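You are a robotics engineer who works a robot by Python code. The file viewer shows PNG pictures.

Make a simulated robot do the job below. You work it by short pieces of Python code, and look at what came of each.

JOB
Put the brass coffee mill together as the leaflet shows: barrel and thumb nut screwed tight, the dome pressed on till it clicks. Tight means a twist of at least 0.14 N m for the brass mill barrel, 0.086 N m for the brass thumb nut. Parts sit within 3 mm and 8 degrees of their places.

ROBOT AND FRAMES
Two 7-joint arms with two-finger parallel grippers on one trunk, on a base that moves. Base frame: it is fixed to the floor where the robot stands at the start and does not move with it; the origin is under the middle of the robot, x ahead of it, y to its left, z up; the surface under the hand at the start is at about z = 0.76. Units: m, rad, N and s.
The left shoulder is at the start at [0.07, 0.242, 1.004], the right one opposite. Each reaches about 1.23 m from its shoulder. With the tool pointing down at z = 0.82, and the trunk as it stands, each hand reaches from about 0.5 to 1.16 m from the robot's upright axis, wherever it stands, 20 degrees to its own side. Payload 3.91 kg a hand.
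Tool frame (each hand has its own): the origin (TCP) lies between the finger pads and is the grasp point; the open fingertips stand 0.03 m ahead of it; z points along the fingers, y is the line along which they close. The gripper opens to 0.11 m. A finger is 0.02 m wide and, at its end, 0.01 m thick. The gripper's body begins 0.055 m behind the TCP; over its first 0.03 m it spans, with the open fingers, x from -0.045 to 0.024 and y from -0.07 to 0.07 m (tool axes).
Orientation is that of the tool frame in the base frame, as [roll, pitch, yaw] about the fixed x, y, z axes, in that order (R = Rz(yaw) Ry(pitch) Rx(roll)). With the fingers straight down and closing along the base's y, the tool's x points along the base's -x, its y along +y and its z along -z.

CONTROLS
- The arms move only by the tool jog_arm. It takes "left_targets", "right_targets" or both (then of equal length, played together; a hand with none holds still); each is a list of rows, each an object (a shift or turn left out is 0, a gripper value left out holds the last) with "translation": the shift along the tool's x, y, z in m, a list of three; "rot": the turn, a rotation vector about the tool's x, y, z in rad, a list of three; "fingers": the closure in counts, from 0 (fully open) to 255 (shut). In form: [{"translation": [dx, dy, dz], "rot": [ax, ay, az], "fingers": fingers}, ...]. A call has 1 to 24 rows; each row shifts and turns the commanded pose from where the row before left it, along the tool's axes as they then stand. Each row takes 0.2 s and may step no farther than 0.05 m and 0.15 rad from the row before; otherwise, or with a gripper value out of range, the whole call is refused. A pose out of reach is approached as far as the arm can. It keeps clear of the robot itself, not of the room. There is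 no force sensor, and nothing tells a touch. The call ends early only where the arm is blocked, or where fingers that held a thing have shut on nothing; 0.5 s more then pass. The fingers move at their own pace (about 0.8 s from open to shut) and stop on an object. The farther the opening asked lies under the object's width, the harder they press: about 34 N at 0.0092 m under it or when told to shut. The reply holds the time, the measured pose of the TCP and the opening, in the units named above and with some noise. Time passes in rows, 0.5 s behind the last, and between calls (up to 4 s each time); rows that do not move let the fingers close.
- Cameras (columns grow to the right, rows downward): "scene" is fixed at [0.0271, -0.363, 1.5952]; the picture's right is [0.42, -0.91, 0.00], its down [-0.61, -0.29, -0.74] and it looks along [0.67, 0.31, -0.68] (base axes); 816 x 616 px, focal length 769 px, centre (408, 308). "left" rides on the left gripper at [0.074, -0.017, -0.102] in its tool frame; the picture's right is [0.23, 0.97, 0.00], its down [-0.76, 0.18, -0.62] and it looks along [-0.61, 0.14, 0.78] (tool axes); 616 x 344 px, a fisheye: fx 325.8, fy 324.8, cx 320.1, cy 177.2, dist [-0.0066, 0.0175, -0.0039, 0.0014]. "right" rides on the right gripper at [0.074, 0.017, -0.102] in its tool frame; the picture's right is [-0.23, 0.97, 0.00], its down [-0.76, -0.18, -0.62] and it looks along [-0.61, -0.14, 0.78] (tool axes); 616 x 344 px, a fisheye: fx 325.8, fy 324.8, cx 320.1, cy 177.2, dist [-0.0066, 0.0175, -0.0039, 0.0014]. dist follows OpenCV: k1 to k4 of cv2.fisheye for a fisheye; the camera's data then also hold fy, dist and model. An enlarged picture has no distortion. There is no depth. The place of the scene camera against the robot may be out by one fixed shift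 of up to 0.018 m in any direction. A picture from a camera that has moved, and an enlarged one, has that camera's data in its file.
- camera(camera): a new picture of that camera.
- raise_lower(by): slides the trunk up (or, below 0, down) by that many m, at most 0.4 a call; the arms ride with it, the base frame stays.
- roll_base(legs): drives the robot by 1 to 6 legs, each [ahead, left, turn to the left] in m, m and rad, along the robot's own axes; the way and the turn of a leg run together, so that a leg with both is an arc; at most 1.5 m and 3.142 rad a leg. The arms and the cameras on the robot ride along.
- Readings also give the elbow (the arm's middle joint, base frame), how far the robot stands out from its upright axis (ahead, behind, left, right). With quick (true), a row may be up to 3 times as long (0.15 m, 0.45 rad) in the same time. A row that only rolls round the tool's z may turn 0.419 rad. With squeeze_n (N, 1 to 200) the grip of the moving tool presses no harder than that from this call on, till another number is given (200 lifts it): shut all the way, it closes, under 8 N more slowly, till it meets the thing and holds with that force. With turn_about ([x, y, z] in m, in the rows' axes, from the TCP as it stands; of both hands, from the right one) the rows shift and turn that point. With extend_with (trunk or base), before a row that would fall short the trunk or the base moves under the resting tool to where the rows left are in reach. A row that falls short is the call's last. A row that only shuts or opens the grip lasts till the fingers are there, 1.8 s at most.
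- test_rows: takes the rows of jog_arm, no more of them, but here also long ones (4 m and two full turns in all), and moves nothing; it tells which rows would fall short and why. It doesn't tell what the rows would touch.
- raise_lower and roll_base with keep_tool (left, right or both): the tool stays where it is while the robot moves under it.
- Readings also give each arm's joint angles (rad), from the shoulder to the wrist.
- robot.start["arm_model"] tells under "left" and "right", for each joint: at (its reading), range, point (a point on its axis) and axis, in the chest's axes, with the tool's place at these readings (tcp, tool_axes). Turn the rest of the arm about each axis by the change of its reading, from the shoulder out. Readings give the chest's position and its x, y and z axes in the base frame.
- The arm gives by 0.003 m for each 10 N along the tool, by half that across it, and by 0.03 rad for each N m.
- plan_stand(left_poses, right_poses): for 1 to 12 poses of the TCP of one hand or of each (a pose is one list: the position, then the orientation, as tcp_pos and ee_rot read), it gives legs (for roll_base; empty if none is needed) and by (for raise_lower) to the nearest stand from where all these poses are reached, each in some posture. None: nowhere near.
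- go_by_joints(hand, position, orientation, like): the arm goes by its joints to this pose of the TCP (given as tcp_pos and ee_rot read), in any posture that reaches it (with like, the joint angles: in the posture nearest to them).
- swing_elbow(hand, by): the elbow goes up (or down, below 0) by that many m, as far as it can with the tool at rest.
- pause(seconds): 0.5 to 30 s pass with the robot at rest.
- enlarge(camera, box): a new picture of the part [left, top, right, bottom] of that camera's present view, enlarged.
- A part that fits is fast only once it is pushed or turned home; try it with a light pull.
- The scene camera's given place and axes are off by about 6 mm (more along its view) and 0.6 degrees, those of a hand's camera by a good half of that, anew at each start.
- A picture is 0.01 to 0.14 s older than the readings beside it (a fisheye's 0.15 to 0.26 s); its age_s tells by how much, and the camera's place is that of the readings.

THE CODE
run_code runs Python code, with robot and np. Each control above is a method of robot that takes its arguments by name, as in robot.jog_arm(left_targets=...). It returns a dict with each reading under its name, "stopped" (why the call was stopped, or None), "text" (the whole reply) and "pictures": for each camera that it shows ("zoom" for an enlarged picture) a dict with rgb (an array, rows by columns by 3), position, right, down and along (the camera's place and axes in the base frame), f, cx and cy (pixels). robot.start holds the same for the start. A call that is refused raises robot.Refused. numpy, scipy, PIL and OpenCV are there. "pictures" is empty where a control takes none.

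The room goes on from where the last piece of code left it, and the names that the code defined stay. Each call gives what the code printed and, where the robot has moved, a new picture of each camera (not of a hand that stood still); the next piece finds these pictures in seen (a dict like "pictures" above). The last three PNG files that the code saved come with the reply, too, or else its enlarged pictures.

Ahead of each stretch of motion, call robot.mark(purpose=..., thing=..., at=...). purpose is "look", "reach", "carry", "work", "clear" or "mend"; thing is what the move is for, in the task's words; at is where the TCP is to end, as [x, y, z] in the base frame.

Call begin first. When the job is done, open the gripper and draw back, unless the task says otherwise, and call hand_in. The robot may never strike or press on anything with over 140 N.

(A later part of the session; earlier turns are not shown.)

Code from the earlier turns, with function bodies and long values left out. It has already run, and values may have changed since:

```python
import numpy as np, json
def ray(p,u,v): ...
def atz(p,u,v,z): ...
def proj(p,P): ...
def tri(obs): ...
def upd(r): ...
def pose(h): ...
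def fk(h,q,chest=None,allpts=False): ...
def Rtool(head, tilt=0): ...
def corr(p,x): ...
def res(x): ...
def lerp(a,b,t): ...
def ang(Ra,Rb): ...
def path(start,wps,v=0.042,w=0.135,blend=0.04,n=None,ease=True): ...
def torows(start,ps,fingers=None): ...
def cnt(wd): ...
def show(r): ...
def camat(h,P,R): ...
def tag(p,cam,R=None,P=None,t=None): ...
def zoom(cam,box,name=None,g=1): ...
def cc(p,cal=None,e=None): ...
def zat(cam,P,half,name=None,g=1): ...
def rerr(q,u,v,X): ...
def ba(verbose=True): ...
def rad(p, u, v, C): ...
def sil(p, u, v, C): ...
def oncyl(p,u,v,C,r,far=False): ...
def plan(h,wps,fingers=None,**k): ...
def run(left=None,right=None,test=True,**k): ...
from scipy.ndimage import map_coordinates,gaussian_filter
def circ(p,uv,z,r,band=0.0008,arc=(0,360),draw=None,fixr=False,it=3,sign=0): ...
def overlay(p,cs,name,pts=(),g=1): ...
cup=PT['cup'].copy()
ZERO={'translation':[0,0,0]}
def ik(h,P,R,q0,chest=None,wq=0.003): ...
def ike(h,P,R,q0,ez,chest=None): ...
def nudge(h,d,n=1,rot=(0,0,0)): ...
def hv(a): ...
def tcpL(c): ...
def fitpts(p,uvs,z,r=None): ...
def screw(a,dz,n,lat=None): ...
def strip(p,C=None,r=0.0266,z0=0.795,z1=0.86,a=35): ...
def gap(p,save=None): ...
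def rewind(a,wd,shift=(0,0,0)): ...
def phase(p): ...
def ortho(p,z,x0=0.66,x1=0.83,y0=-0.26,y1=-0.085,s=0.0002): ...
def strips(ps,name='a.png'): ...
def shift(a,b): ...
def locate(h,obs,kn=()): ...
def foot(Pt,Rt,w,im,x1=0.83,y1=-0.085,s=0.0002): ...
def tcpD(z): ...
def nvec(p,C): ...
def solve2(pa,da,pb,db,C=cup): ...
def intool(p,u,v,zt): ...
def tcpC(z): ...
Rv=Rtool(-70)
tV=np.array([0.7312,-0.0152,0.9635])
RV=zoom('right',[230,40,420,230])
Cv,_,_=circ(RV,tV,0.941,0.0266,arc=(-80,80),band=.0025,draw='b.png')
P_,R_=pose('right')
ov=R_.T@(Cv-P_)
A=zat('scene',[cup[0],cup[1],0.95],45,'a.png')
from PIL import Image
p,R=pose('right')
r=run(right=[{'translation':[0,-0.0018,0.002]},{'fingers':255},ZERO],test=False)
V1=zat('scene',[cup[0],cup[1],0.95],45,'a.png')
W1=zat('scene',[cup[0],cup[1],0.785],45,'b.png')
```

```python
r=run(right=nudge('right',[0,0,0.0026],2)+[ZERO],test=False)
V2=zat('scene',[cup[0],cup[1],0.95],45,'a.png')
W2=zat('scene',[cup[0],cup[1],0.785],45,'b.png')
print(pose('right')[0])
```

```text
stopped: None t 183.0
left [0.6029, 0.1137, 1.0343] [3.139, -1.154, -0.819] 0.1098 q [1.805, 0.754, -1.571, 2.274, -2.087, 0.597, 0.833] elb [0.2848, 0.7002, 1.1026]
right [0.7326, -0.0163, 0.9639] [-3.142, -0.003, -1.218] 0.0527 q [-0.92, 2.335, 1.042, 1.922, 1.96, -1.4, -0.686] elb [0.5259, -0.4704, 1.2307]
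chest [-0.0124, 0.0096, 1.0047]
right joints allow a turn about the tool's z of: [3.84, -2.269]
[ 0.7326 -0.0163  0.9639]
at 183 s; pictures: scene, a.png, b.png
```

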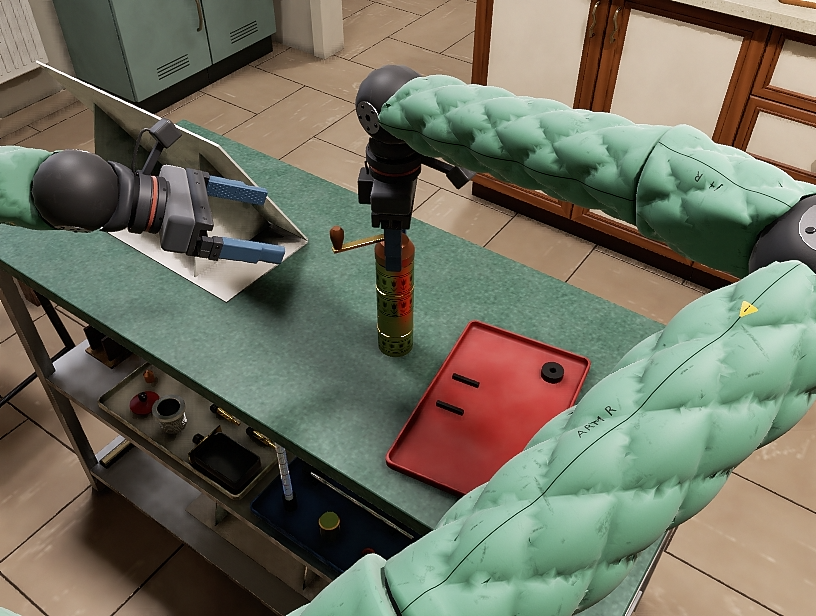

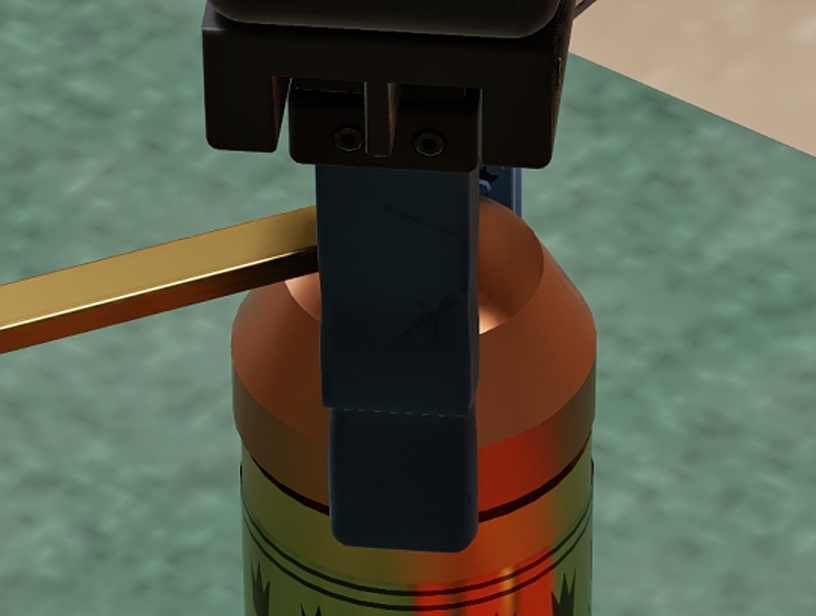

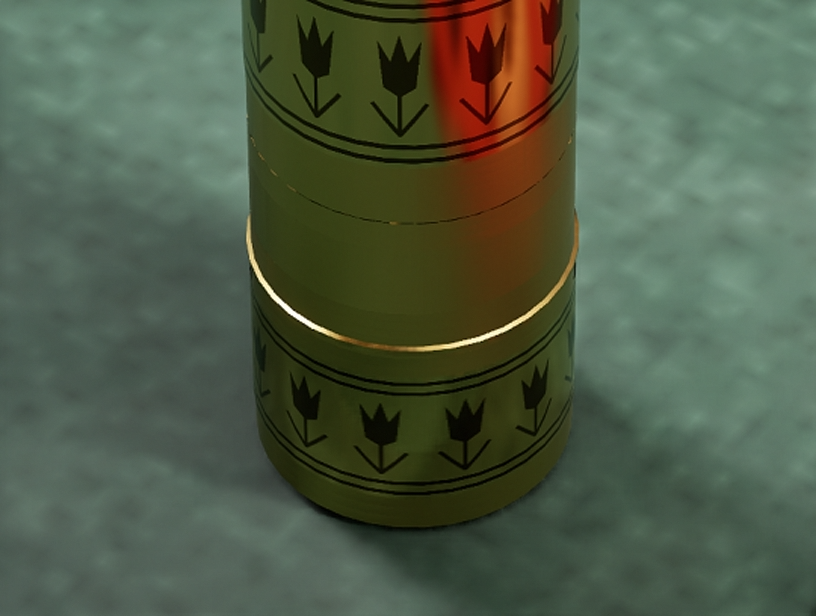

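```python
import cv2
def shift(A,B,box):
    a=A['rgb'] if isinstance(A,dict) else A; b=B['rgb'] if isinstance(B,dict) else B
    l,t,r_,bt=box
    ga=cv2.cvtColor(a,cv2.COLOR_RGB2GRAY).astype(np.float32);gb=cv2.cvtColor(b,cv2.COLOR_RGB2GRAY).astype(np.float32)
    m=40;L=max(l-m,0);T=max(t-m,0)
    res=cv2.matchTemplate(gb[T:bt+m,L:r_+m],ga[t:bt,l:r_],cv2.TM_CCOEFF_NORMED)
    y,x=np.unravel_index(res.argmax(),res.shape)
    def sub(v,i):
        if 0<i<len(v)-1: return i+0.5*(v[i-1]-v[i+1])/(v[i-1]-2*v[i]+v[i+1])
        return i
    return round(sub(res[y],x)+L-l,2),round(sub(res[:,x],y)+T-t,2),round(float(res.max()),3)
print(type(V1), V1.keys() if isinstance(V1,dict) else '')
print('finger',shift(V1,V2,(290,120,480,200)),'barrel',shift(W1,W2,(260,10,420,170)),'foot',shift(W1,W2,(270,380,560,540)))
r=robot.camera(camera='left');Image.fromarray(r['pictures']['left']['rgb']).save('a.png')
L1=zat('left',[cup[0],cup[1],0.95],60,'b.png')
R1=zat('right',[cup[0],cup[1],0.95],80,'c.png')
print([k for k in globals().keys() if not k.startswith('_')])
```

```text
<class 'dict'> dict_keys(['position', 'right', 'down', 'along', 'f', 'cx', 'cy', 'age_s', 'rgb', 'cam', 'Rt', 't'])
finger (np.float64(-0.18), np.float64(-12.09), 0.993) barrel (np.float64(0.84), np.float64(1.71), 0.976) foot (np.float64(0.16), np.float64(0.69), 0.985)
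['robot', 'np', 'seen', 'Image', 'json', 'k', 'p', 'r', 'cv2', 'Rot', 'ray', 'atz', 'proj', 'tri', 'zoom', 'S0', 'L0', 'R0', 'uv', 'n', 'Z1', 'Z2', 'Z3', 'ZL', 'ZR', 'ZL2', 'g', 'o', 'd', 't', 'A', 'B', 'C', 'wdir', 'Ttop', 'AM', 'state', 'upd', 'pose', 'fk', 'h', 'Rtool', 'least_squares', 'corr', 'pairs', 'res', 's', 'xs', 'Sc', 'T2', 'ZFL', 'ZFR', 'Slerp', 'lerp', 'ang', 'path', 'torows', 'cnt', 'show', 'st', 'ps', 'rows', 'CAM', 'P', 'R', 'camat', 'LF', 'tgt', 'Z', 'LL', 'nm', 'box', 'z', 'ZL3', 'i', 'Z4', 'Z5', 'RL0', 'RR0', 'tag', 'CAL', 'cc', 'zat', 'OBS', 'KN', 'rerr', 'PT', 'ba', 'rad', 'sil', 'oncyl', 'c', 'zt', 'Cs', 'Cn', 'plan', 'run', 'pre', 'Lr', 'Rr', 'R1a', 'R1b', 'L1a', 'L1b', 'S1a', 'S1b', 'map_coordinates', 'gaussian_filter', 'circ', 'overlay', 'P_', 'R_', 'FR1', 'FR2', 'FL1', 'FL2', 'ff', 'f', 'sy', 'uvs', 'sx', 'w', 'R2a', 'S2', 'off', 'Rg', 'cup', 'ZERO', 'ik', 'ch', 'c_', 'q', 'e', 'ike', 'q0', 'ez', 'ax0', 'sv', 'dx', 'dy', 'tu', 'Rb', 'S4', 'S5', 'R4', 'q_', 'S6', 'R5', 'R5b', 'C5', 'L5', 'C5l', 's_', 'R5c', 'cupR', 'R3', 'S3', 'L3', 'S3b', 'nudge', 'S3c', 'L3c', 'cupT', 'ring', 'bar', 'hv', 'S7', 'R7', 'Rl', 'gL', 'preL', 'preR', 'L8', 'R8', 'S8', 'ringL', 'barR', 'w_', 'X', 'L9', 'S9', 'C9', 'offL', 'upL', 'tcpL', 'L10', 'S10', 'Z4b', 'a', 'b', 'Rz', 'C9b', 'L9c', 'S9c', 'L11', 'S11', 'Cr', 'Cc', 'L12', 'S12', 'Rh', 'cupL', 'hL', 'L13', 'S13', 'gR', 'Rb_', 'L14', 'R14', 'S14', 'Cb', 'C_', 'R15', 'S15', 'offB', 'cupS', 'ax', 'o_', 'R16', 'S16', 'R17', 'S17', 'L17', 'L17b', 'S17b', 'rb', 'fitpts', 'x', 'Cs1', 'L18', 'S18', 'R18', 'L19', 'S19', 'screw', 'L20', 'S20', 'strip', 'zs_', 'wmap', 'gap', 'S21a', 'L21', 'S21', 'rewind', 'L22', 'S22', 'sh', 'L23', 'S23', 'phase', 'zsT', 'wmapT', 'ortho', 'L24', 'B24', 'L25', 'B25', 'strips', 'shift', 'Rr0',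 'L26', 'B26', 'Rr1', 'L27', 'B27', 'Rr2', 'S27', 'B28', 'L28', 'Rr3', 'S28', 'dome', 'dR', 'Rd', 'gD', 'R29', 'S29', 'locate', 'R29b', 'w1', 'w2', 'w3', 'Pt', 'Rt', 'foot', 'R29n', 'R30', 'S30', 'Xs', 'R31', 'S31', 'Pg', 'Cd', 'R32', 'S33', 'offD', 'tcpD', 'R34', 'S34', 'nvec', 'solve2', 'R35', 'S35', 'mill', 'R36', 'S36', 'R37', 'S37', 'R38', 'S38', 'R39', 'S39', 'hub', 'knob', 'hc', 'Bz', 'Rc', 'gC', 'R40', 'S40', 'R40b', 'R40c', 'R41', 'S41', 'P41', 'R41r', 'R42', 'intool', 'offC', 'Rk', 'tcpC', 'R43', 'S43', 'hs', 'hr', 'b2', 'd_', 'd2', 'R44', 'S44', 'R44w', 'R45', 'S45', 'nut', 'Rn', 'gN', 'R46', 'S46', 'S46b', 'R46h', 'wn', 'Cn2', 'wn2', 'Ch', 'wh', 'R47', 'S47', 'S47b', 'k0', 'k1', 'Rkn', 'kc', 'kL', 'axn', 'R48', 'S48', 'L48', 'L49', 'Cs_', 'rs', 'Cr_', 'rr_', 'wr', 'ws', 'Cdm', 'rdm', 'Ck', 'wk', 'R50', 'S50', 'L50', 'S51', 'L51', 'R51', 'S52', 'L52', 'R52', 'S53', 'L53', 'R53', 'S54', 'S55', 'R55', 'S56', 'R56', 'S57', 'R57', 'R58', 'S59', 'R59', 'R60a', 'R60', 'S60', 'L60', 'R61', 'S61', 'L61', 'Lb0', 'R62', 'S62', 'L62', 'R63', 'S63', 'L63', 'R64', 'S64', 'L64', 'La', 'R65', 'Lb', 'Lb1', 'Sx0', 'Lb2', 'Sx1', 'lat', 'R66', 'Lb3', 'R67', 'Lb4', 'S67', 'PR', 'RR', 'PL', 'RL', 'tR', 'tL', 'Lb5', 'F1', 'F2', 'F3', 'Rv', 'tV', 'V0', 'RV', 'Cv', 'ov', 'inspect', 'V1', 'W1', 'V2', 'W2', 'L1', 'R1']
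at 183 s; pictures: a.png, b.png, c.png
```

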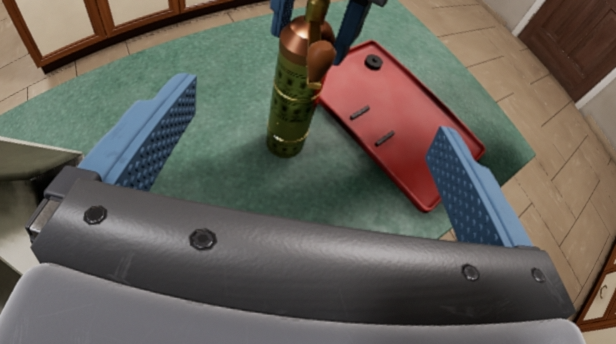

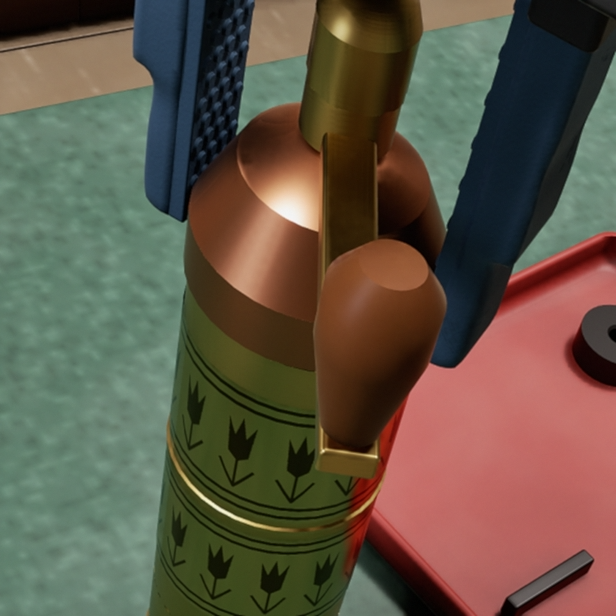

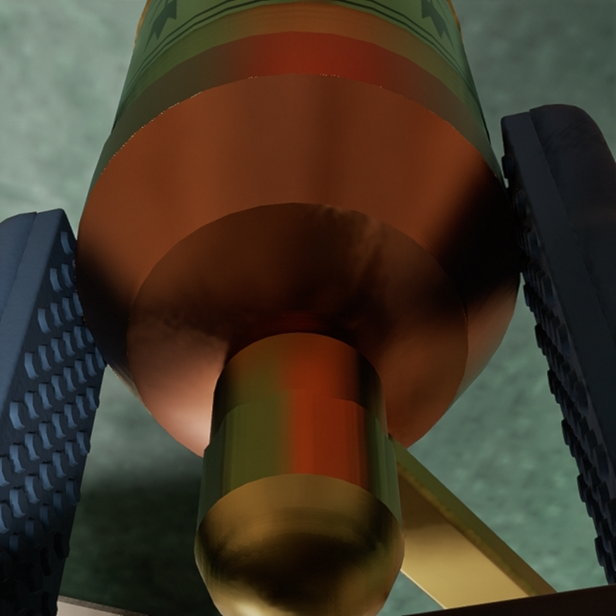

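```python
def mont(names,fn,cols=2,sc=1):
    ims=[]
    for nme in names:
        v=globals()[nme] if isinstance(nme,str) else nme
        im=v['rgb'].copy() if isinstance(v,dict) else v.copy()
        im=cv2.resize(im,None,fx=sc,fy=sc,interpolation=cv2.INTER_AREA)
        if isinstance(nme,str): cv2.putText(im,nme,(8,24),0,0.8,(255,255,0),2)
        ims.append(im)
    H=max(i.shape[0] for i in ims);W=max(i.shape[1] for i in ims)
    rows_=(len(ims)+cols-1)//cols
    M=np.zeros((H*rows_,W*cols,3),np.uint8)
    for j,i in enumerate(ims): M[(j//cols)*H:(j//cols)*H+i.shape[0],(j%cols)*W:(j%cols)*W+i.shape[1]]=i
    Image.fromarray(M).save(fn)
mont(['S33','S34','S35','S36'],'a.png')
mont(['S37','S38','S39','V0'],'b.png')
mont(['LL','ZL3','S43','S45'],'c.png')
for nme in ['R34','R35','R36','R37','R38','R39']:
    v=globals()[nme];print(nme,v.get('t'))
```

```text
R34 ('right', 100.5)
R35 ('right', 101.7)
R36 ('right', 102.8)
R37 ('right', 103.7)
R38 ('right', 104.4)
R39 ('right', 105.2)
at 183 s; pictures: a.png, b.png, c.png
```

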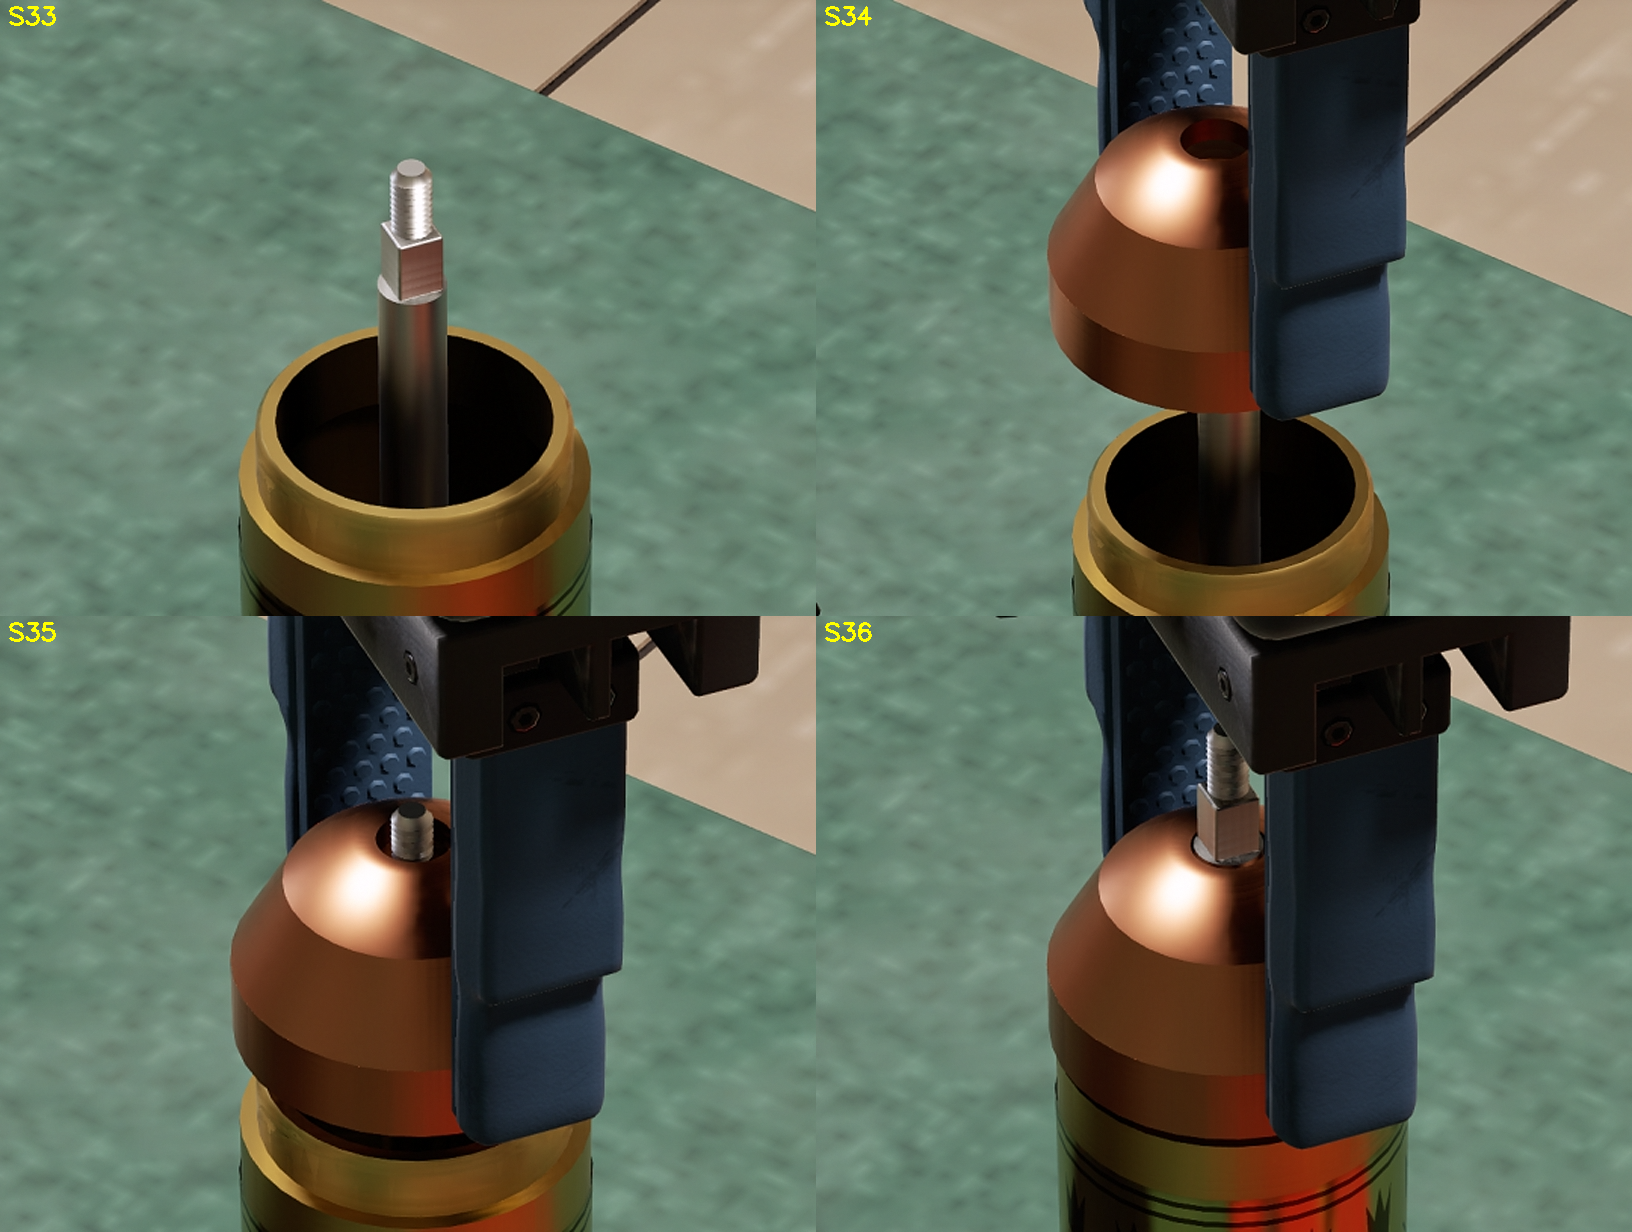

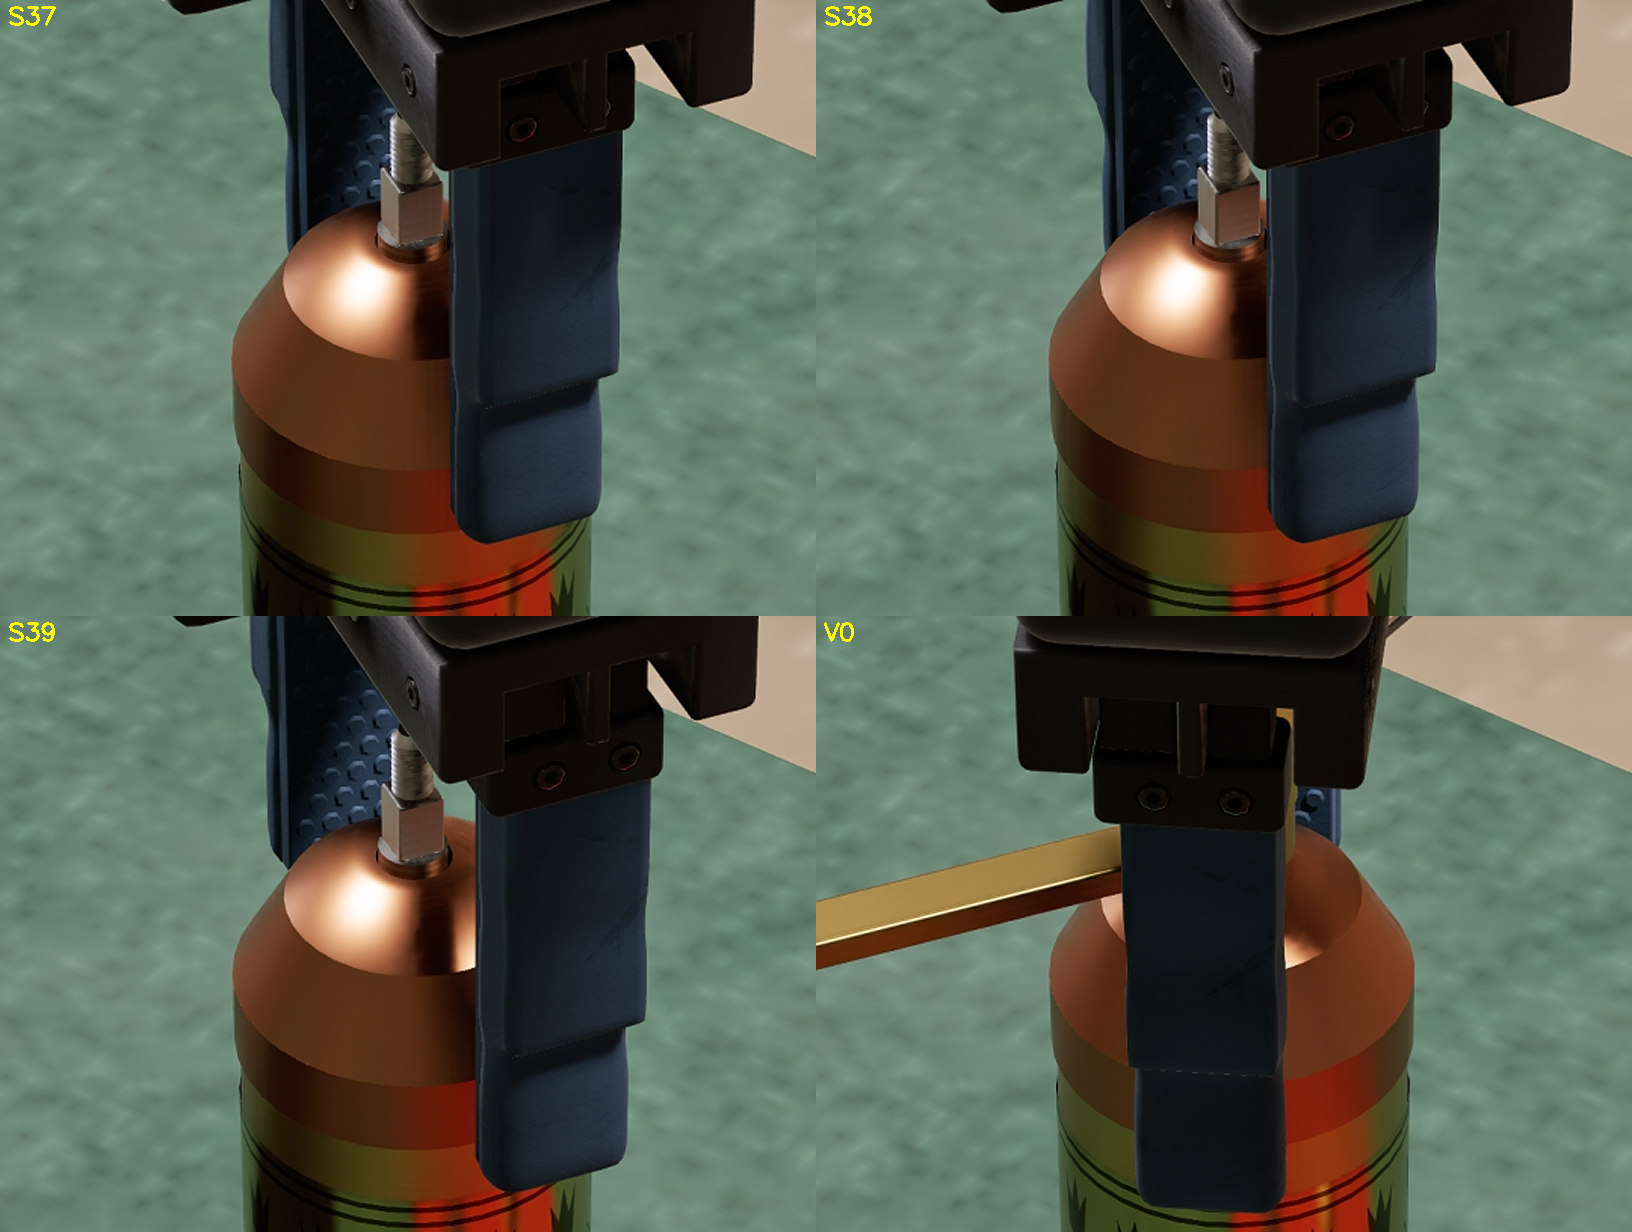

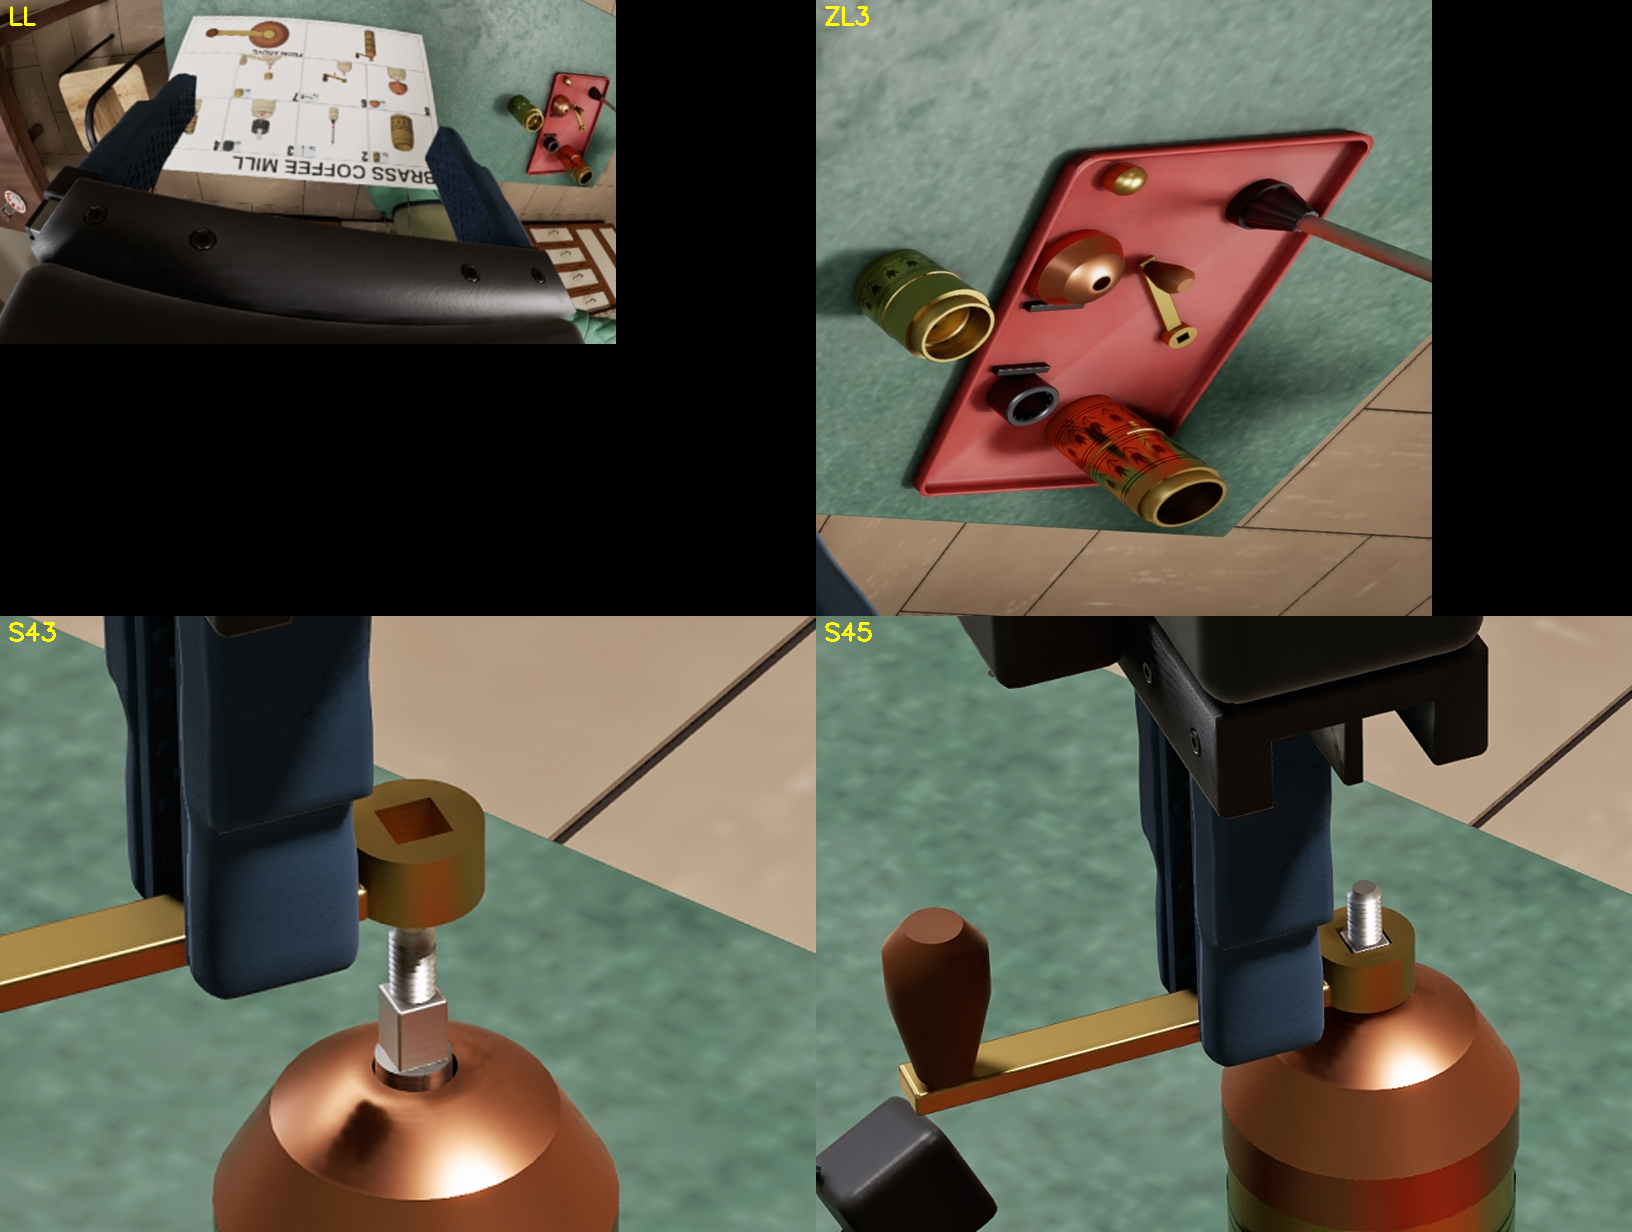

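```python
def crop(nme,box=(230,380,610,616),sc=2):
    v=globals()[nme];im=v['rgb'][box[1]:box[3],box[0]:box[2]]
    im=cv2.resize(im,None,fx=sc,fy=sc,interpolation=cv2.INTER_CUBIC);im=np.clip(im.astype(float)*1.5,0,255).astype(np.uint8)
    cv2.putText(im,nme,(8,24),0,0.8,(255,255,0),2);return im
mont([crop(x) for x in ['S36','S37','S39','A','V1','V2']],'a.png')
def prof(nme,u):
    v=globals()[nme]['rgb'].astype(float)[380:616,u-1:u+2].mean(1)
    g=np.linalg.norm(np.diff(v,axis=0),axis=1);g=gaussian_filter(g,0.7)
    out=[]
    for i in range(1,len(g)-1):
        if g[i]>g[i-1] and g[i]>=g[i+1] and g[i]>4.5:
            out.append((round(380+i+0.5+0.5*(g[i-1]-g[i+1])/(g[i-1]-2*g[i]+g[i+1]),1)))
    return [float(x) for x in out]
for u in (295,520):
    for nme in ['S36','S37','S38','S39','A','V1','V2']: print(u,nme,prof(nme,u))
```

```text
295 S36 [432.2, 494.8, 500.8, 553.6, 566.2, 575.6, 580.9]
295 S37 [443.2, 505.3, 554.3, 576.2, 580.9]
295 S38 [441.1, 553.3, 574.6, 579.7]
295 S39 [442.2, 553.7, 566.4, 575.5, 580.7]
295 A [441.9, 503.9, 553.1, 560.0, 565.1, 574.7, 579.6]
295 V1 [438.7, 501.6, 550.6, 554.5, 558.1, 563.0, 572.8, 577.7]
295 V2 [491.4, 499.4, 552.3, 559.6, 564.5, 574.5, 579.4]
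520 S36 [389.3, 409.7, 524.4, 561.3, 568.6, 573.6, 583.6, 588.5]
520 S37 [400.9, 422.6, 535.4, 561.6, 568.6, 573.7, 583.6, 588.5]
520 S38 [399.4, 419.7, 421.4, 534.9, 561.3, 568.6, 573.5, 583.5, 588.4]
520 S39 [440.4, 575.1, 583.7, 588.7]
520 A [448.4, 511.5, 561.9, 568.8, 574.2, 583.7, 588.7]
520 V1 [444.5, 507.5, 558.6, 565.4, 570.4, 580.3, 585.4]
520 V2 [433.2, 496.7, 507.5, 561.3, 568.5, 573.4, 583.3, 588.4]
at 183 s; pictures: a.png
```

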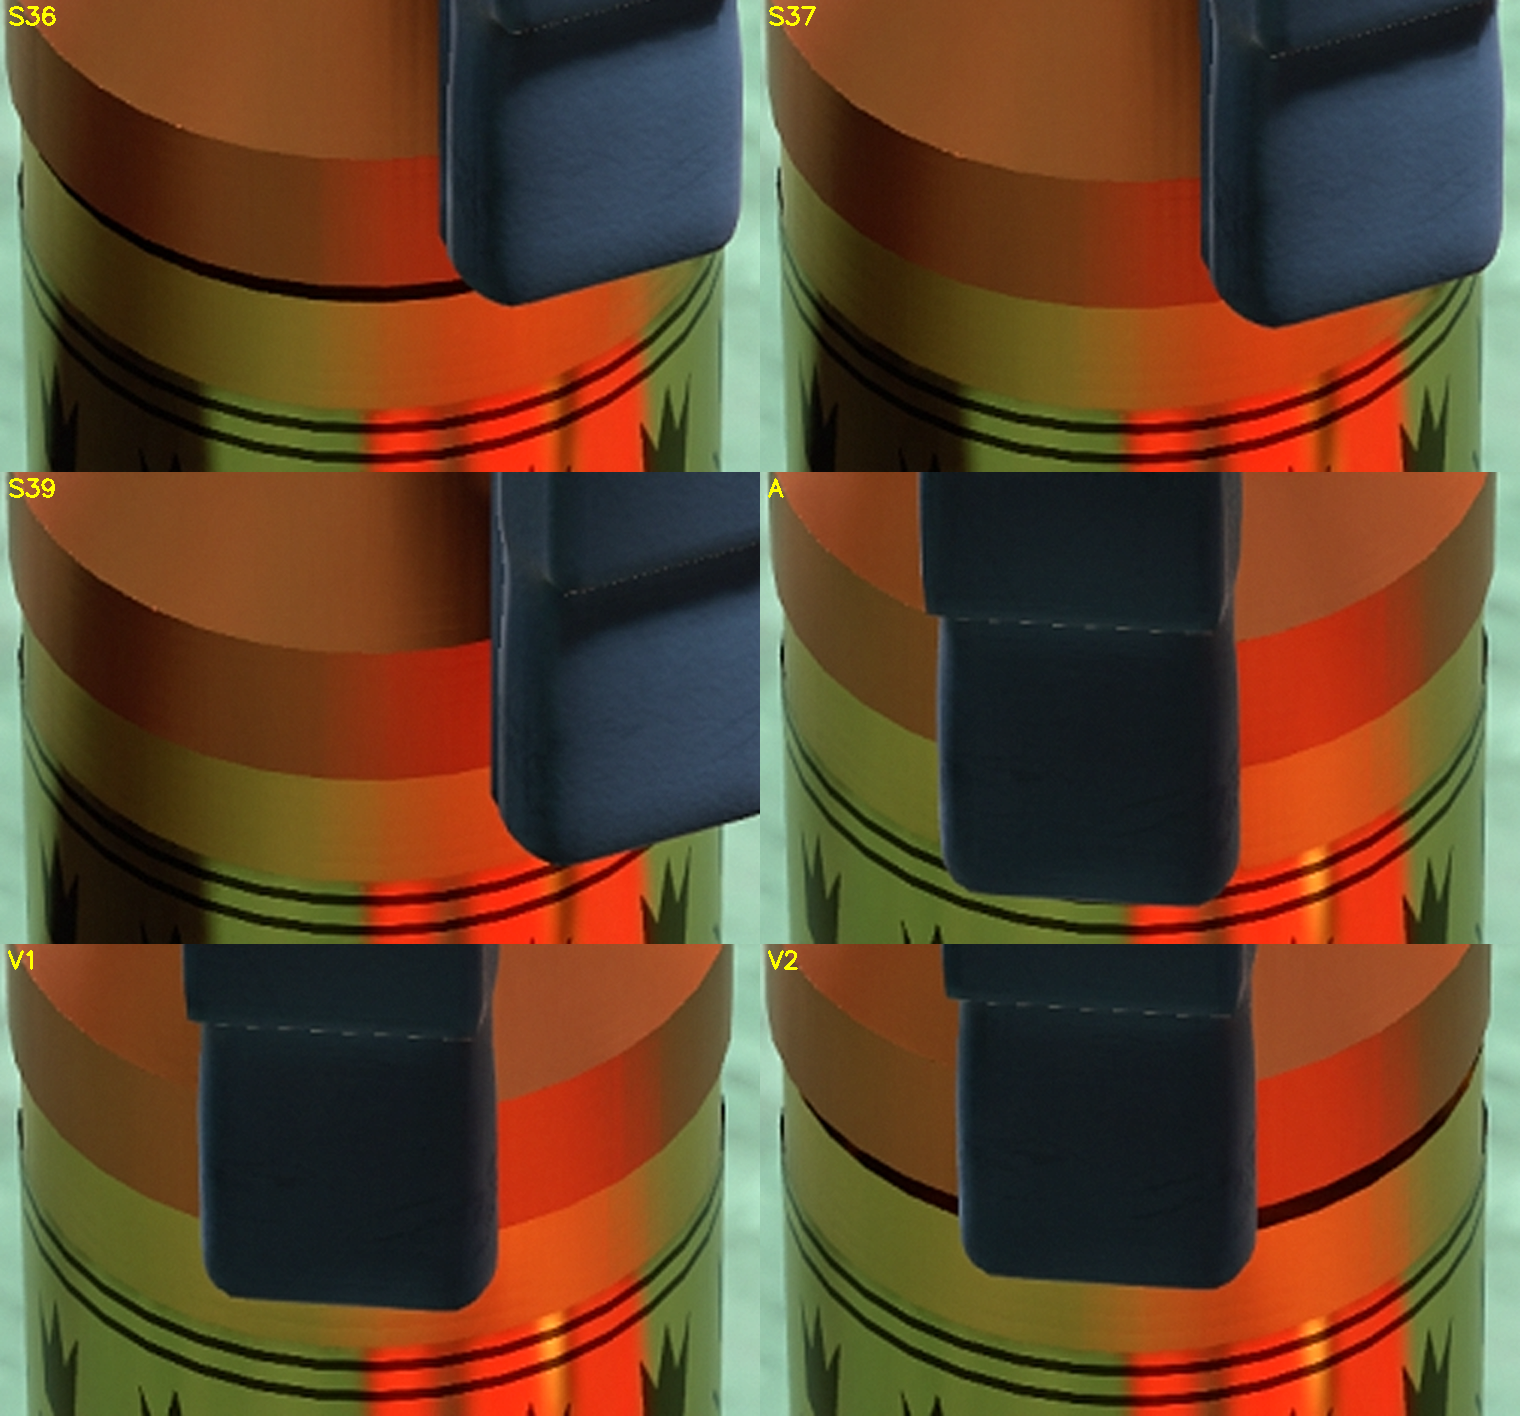

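```python
import linecache
fn=run.__code__.co_filename;print(fn)
import re
pat=re.sub(r'\d+',r'\\d+',re.escape(fn))
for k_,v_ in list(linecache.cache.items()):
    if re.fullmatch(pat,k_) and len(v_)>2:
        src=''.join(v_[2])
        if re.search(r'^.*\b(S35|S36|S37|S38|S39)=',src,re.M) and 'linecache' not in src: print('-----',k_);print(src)
for nme in ['R34','R35','R36','R37','R38','R39']: print(nme,np.round(globals()[nme]['position'],4))
```

```text
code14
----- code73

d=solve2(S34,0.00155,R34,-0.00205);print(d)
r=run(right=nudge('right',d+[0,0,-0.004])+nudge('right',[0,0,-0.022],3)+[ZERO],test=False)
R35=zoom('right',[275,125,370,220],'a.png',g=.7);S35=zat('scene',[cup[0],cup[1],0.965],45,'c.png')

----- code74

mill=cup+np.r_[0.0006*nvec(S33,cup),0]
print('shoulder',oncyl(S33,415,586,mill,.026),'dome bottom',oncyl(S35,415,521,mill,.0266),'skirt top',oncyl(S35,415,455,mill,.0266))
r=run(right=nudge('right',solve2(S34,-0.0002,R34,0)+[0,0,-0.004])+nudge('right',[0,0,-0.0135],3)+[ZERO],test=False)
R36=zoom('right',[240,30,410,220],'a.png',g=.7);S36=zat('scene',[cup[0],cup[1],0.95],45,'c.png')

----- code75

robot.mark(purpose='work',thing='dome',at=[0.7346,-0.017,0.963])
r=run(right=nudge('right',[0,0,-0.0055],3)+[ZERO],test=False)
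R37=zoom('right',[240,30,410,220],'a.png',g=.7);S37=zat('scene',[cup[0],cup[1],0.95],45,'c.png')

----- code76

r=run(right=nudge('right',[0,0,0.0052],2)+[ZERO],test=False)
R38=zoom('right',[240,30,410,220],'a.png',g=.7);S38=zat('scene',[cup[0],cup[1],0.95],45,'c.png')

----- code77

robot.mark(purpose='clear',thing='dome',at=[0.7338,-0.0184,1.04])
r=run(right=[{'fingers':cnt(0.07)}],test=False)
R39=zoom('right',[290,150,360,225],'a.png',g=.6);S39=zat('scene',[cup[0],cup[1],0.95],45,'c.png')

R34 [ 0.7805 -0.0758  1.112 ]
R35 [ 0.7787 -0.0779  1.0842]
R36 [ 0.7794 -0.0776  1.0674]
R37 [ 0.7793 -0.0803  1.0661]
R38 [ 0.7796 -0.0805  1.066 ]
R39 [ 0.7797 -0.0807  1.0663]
at 183 s; pictures: none, as the robot has not moved
```

```python
def meas(V):
    f_=shift(V1,V,(290,120,480,200))
    dl=shift(V1,V,(225,300,315,460));dr=shift(V1,V,(490,300,605,460))
    b_=shift(V1,V,(245,530,330,590));b2=shift(V1,V,(490,535,590,595))
    k=-1/5.3
    return dict(hand=round(f_[1]*k,2),dome=round((dl[1]+dr[1])/2*k,2),barrel=round((b_[1]+b2[1])/2*k,2),gap=round(((dl[1]+dr[1])-(b_[1]+b2[1]))/2*k,2),lat=round(f_[0]/6.8,2))
print(meas(V2))
robot.mark(purpose='work',thing='dome',at=[0.732,-0.016,0.962])
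cmd=2.6;LOG=[]
for stp in (1.3,1.3,1.5,1.5):
    rr=upd(robot.jog_arm(right_targets=nudge('right',[0,0,-stp/1000])));cmd-=stp
    V=zat('scene',[cup[0],cup[1],0.95],45,'a.png');LOG.append((cmd,V));print(round(cmd,1),rr['stopped'],meas(V))
```

```text
{'hand': np.float64(2.28), 'dome': np.float64(1.72), 'barrel': np.float64(-0.45), 'gap': np.float64(2.17), 'lat': np.float64(-0.03)}
1.3 None {'hand': np.float64(1.65), 'dome': np.float64(1.19), 'barrel': np.float64(-0.47), 'gap': np.float64(1.66), 'lat': np.float64(0.71)}
0.0 None {'hand': np.float64(1.38), 'dome': np.float64(1.01), 'barrel': np.float64(-0.46), 'gap': np.float64(1.48), 'lat': np.float64(0.78)}
-1.5 None {'hand': np.float64(0.26), 'dome': np.float64(0.22), 'barrel': np.float64(-0.37), 'gap': np.float64(0.59), 'lat': np.float64(0.94)}
-3.0 None {'hand': np.float64(-0.15), 'dome': np.float64(-0.11), 'barrel': np.float64(-0.06), 'gap': np.float64(-0.05), 'lat': np.float64(0.48)}
at 185 s; pictures: scene, a.png
```

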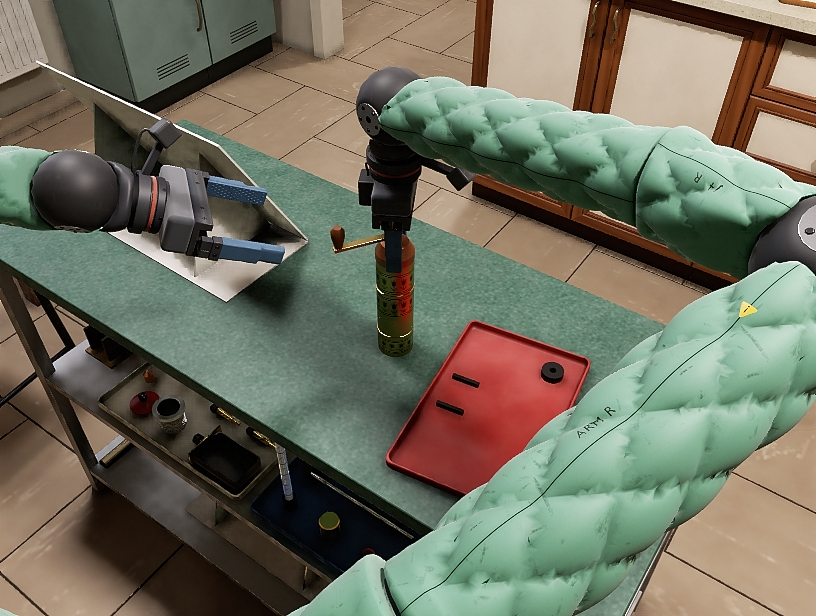

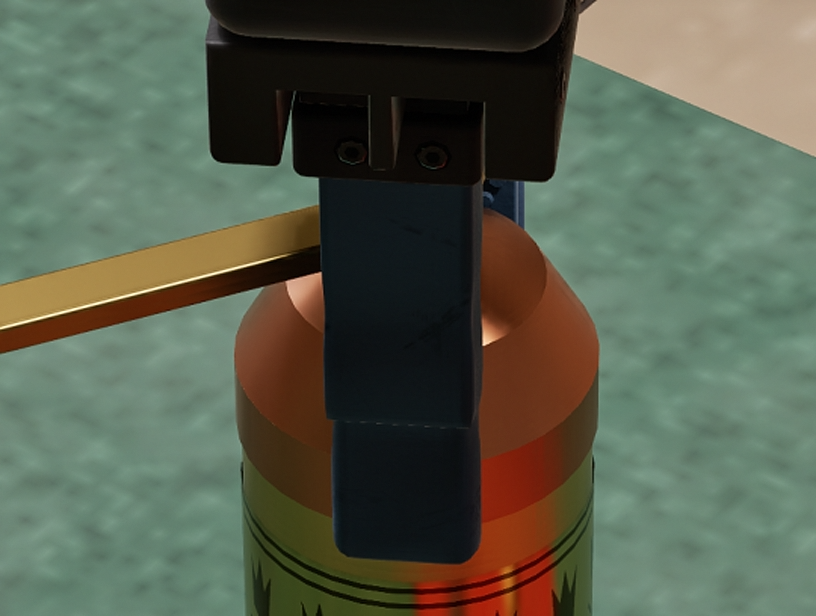

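```python
def edges(V):
    globals()['_v']=V
    return prof('_v',295),prof('_v',520)
rr=upd(robot.jog_arm(right_targets=nudge('right',[0,0,-0.004],2)+[ZERO]));cmd-=4
V=zat('scene',[cup[0],cup[1],0.95],45,'a.png');LOG.append((cmd,V));print(round(cmd,1),rr['stopped'],meas(V))
for c_,V_ in LOG: print(round(c_,1),edges(V_))
```

```text
-7.0 None {'hand': np.float64(-0.05), 'dome': np.float64(0.0), 'barrel': np.float64(0.01), 'gap': np.float64(-0.01), 'lat': np.float64(-0.07)}
1.3 ([429.3, 491.8, 499.3, 552.5, 559.6, 564.5, 574.4, 579.2], [438.9, 502.4, 507.8, 561.4, 568.6, 573.6, 583.5, 588.5])
0.0 ([430.0, 493.2, 499.2, 552.3, 559.6, 564.4, 574.3, 579.2], [440.5, 504.0, 507.8, 561.8, 568.6, 573.6, 583.6, 588.5])
-1.5 ([434.4, 497.7, 550.6, 554.8, 557.8, 562.7, 572.5, 577.6], [446.0, 509.5, 562.1, 568.9, 574.4, 583.8, 589.1])
-3.0 ([437.8, 500.7, 550.4, 557.4, 562.5, 572.0, 577.0], [446.5, 509.8, 559.9, 567.0, 572.0, 581.9, 586.9])
-7.0 ([439.4, 502.1, 550.9, 558.4, 563.4, 573.2, 578.0], [443.8, 507.6, 558.1, 564.9, 570.1, 579.6, 585.1])
at 186 s; pictures: scene, a.png
```

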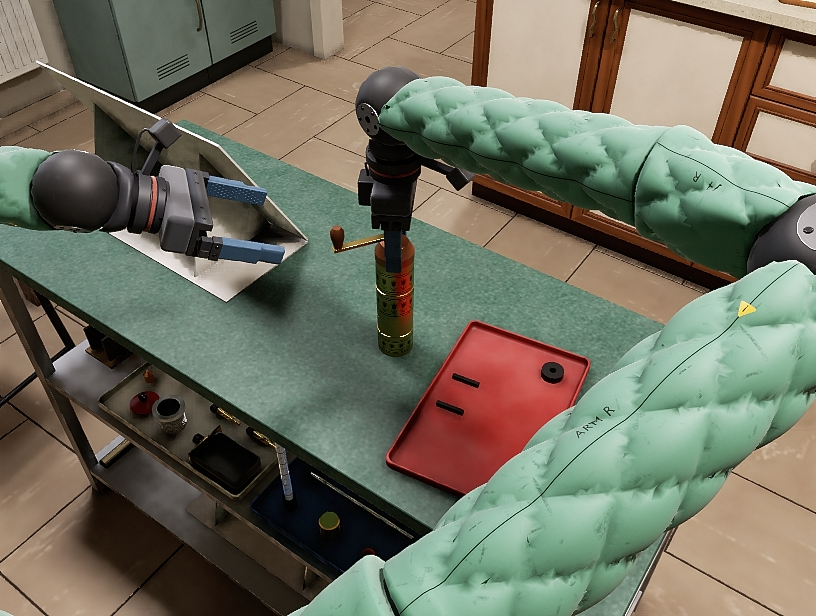

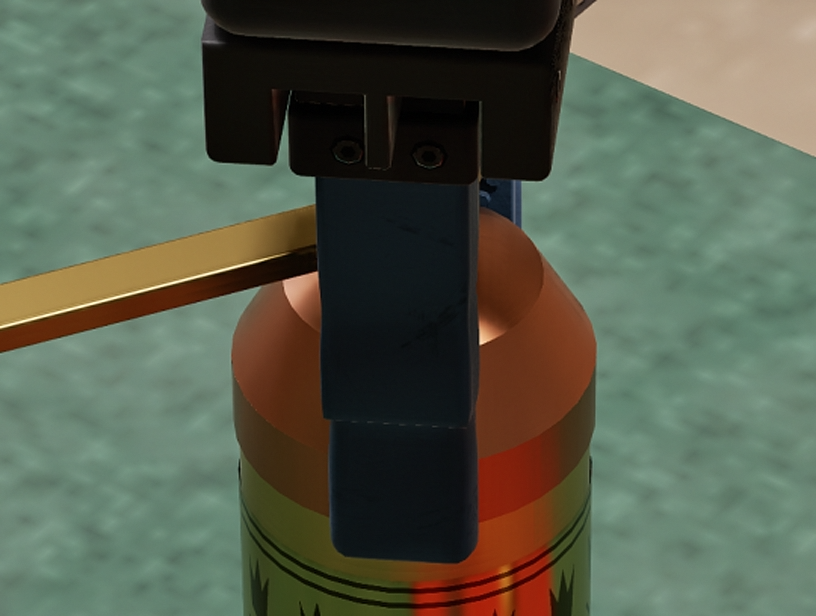

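```python
for stp,n_ in ((7.5,3),(0.7,1)):
    rr=upd(robot.jog_arm(right_targets=nudge('right',[0,0,stp/1000],n_)+[ZERO]));cmd+=stp
    V=zat('scene',[cup[0],cup[1],0.95],45,'a.png');LOG.append((cmd,V));m_=meas(V);print(round(cmd,1),rr['stopped'],m_,edges(V))
    if m_['gap']>0.4: break
```

```text
0.5 None {'hand': np.float64(0.36), 'dome': np.float64(0.23), 'barrel': np.float64(0.23), 'gap': np.float64(0.0), 'lat': np.float64(0.06)} ([437.5, 500.1, 549.3, 556.7, 561.8, 571.6, 576.4], [442.9, 506.8, 557.1, 564.1, 569.1, 579.0, 584.0])
1.2 None {'hand': np.float64(-0.16), 'dome': np.float64(-0.09), 'barrel': np.float64(-0.02), 'gap': np.float64(-0.07), 'lat': np.float64(0.28)} ([438.9, 501.5, 550.6, 554.7, 558.1, 562.8, 572.6, 577.6], [445.6, 509.0, 559.7, 566.0, 571.5, 580.9, 586.3])
at 187 s; pictures: scene, a.png
```

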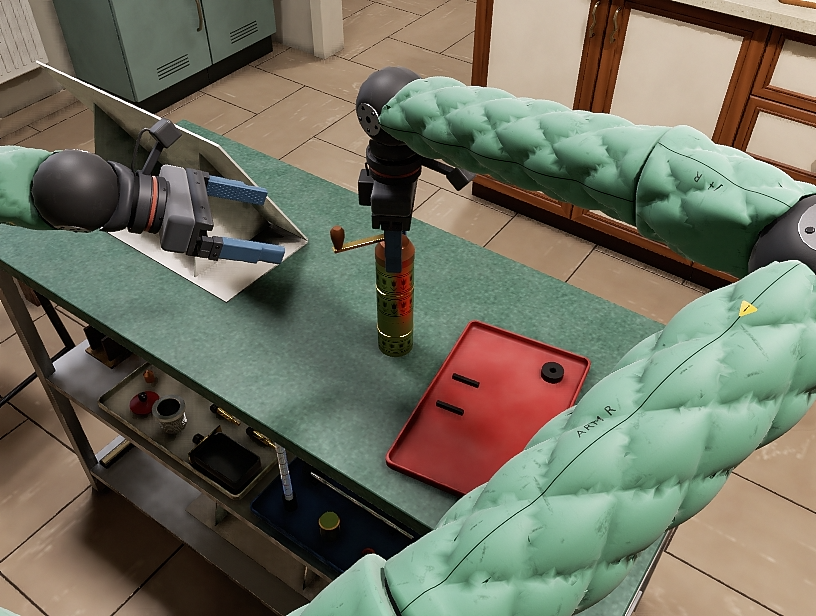

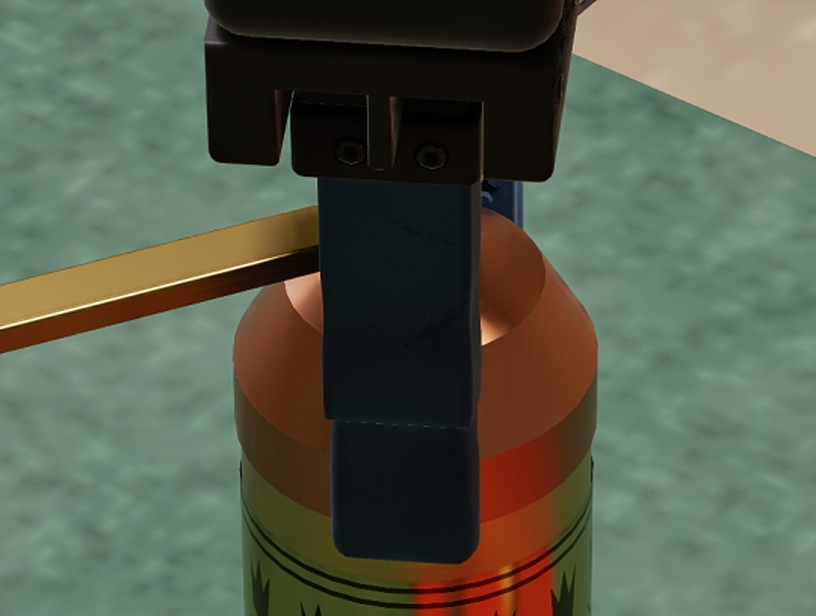

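```python
Vb=LOG[-1][1]
Hb=zoom('right',[240,10,400,170],'b.png')
robot.mark(purpose='clear',thing='dome',at=[0.73,-0.10,1.11])
rr=upd(robot.jog_arm(right_targets=[{'fingers':cnt(0.07)}]))
Va=zat('scene',[cup[0],cup[1],0.95],45,'a.png')
Ha=zoom('right',[240,10,400,170],'c.png')
for bx in ((195,100,270,175),(500,120,570,195)):
    print('body vs pulling',shift(Vb,Va,bx),'vs V1',shift(V1,Va,bx),'V1->V2',shift(V1,V2,bx),'A->V1',shift(A,V1,bx))
print(edges(Va),edges(A))
print('hand cam: table',shift(Hb,Ha,(45,45,130,200)),shift(Hb,Ha,(490,45,570,160)),'dome',shift(Hb,Ha,(200,280,420,460)))
```

```text
body vs pulling (np.float64(-1.58), np.float64(-7.19), 0.995) vs V1 (np.float64(0.48), np.float64(-6.45), 0.993) V1->V2 (np.float64(-0.31), np.float64(-12.44), 0.992) A->V1 (np.float64(4.58), np.float64(7.64), 0.993)
body vs pulling (np.float64(-1.36), np.float64(-7.04), 0.973) vs V1 (np.float64(0.69), np.float64(-6.03), 0.978) V1->V2 (np.float64(-0.08), np.float64(-12.23), 0.997) A->V1 (np.float64(3.03), np.float64(7.68), 0.973)
([440.6, 503.4, 552.2, 559.6, 564.6, 574.5, 579.4], [448.0, 511.3, 561.4, 568.6, 573.5, 583.5, 588.4]) ([441.9, 503.9, 553.1, 560.0, 565.1, 574.7, 579.6], [448.4, 511.5, 561.9, 568.8, 574.2, 583.7, 588.7])
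hand cam: table (np.float64(2.86), np.float64(-2.68), 0.98) (np.float64(2.8), np.float64(-2.96), 0.983) dome (np.float64(8.85), np.float64(-5.79), 0.827)
at 188 s; pictures: scene, right, b.png, a.png, c.png
```

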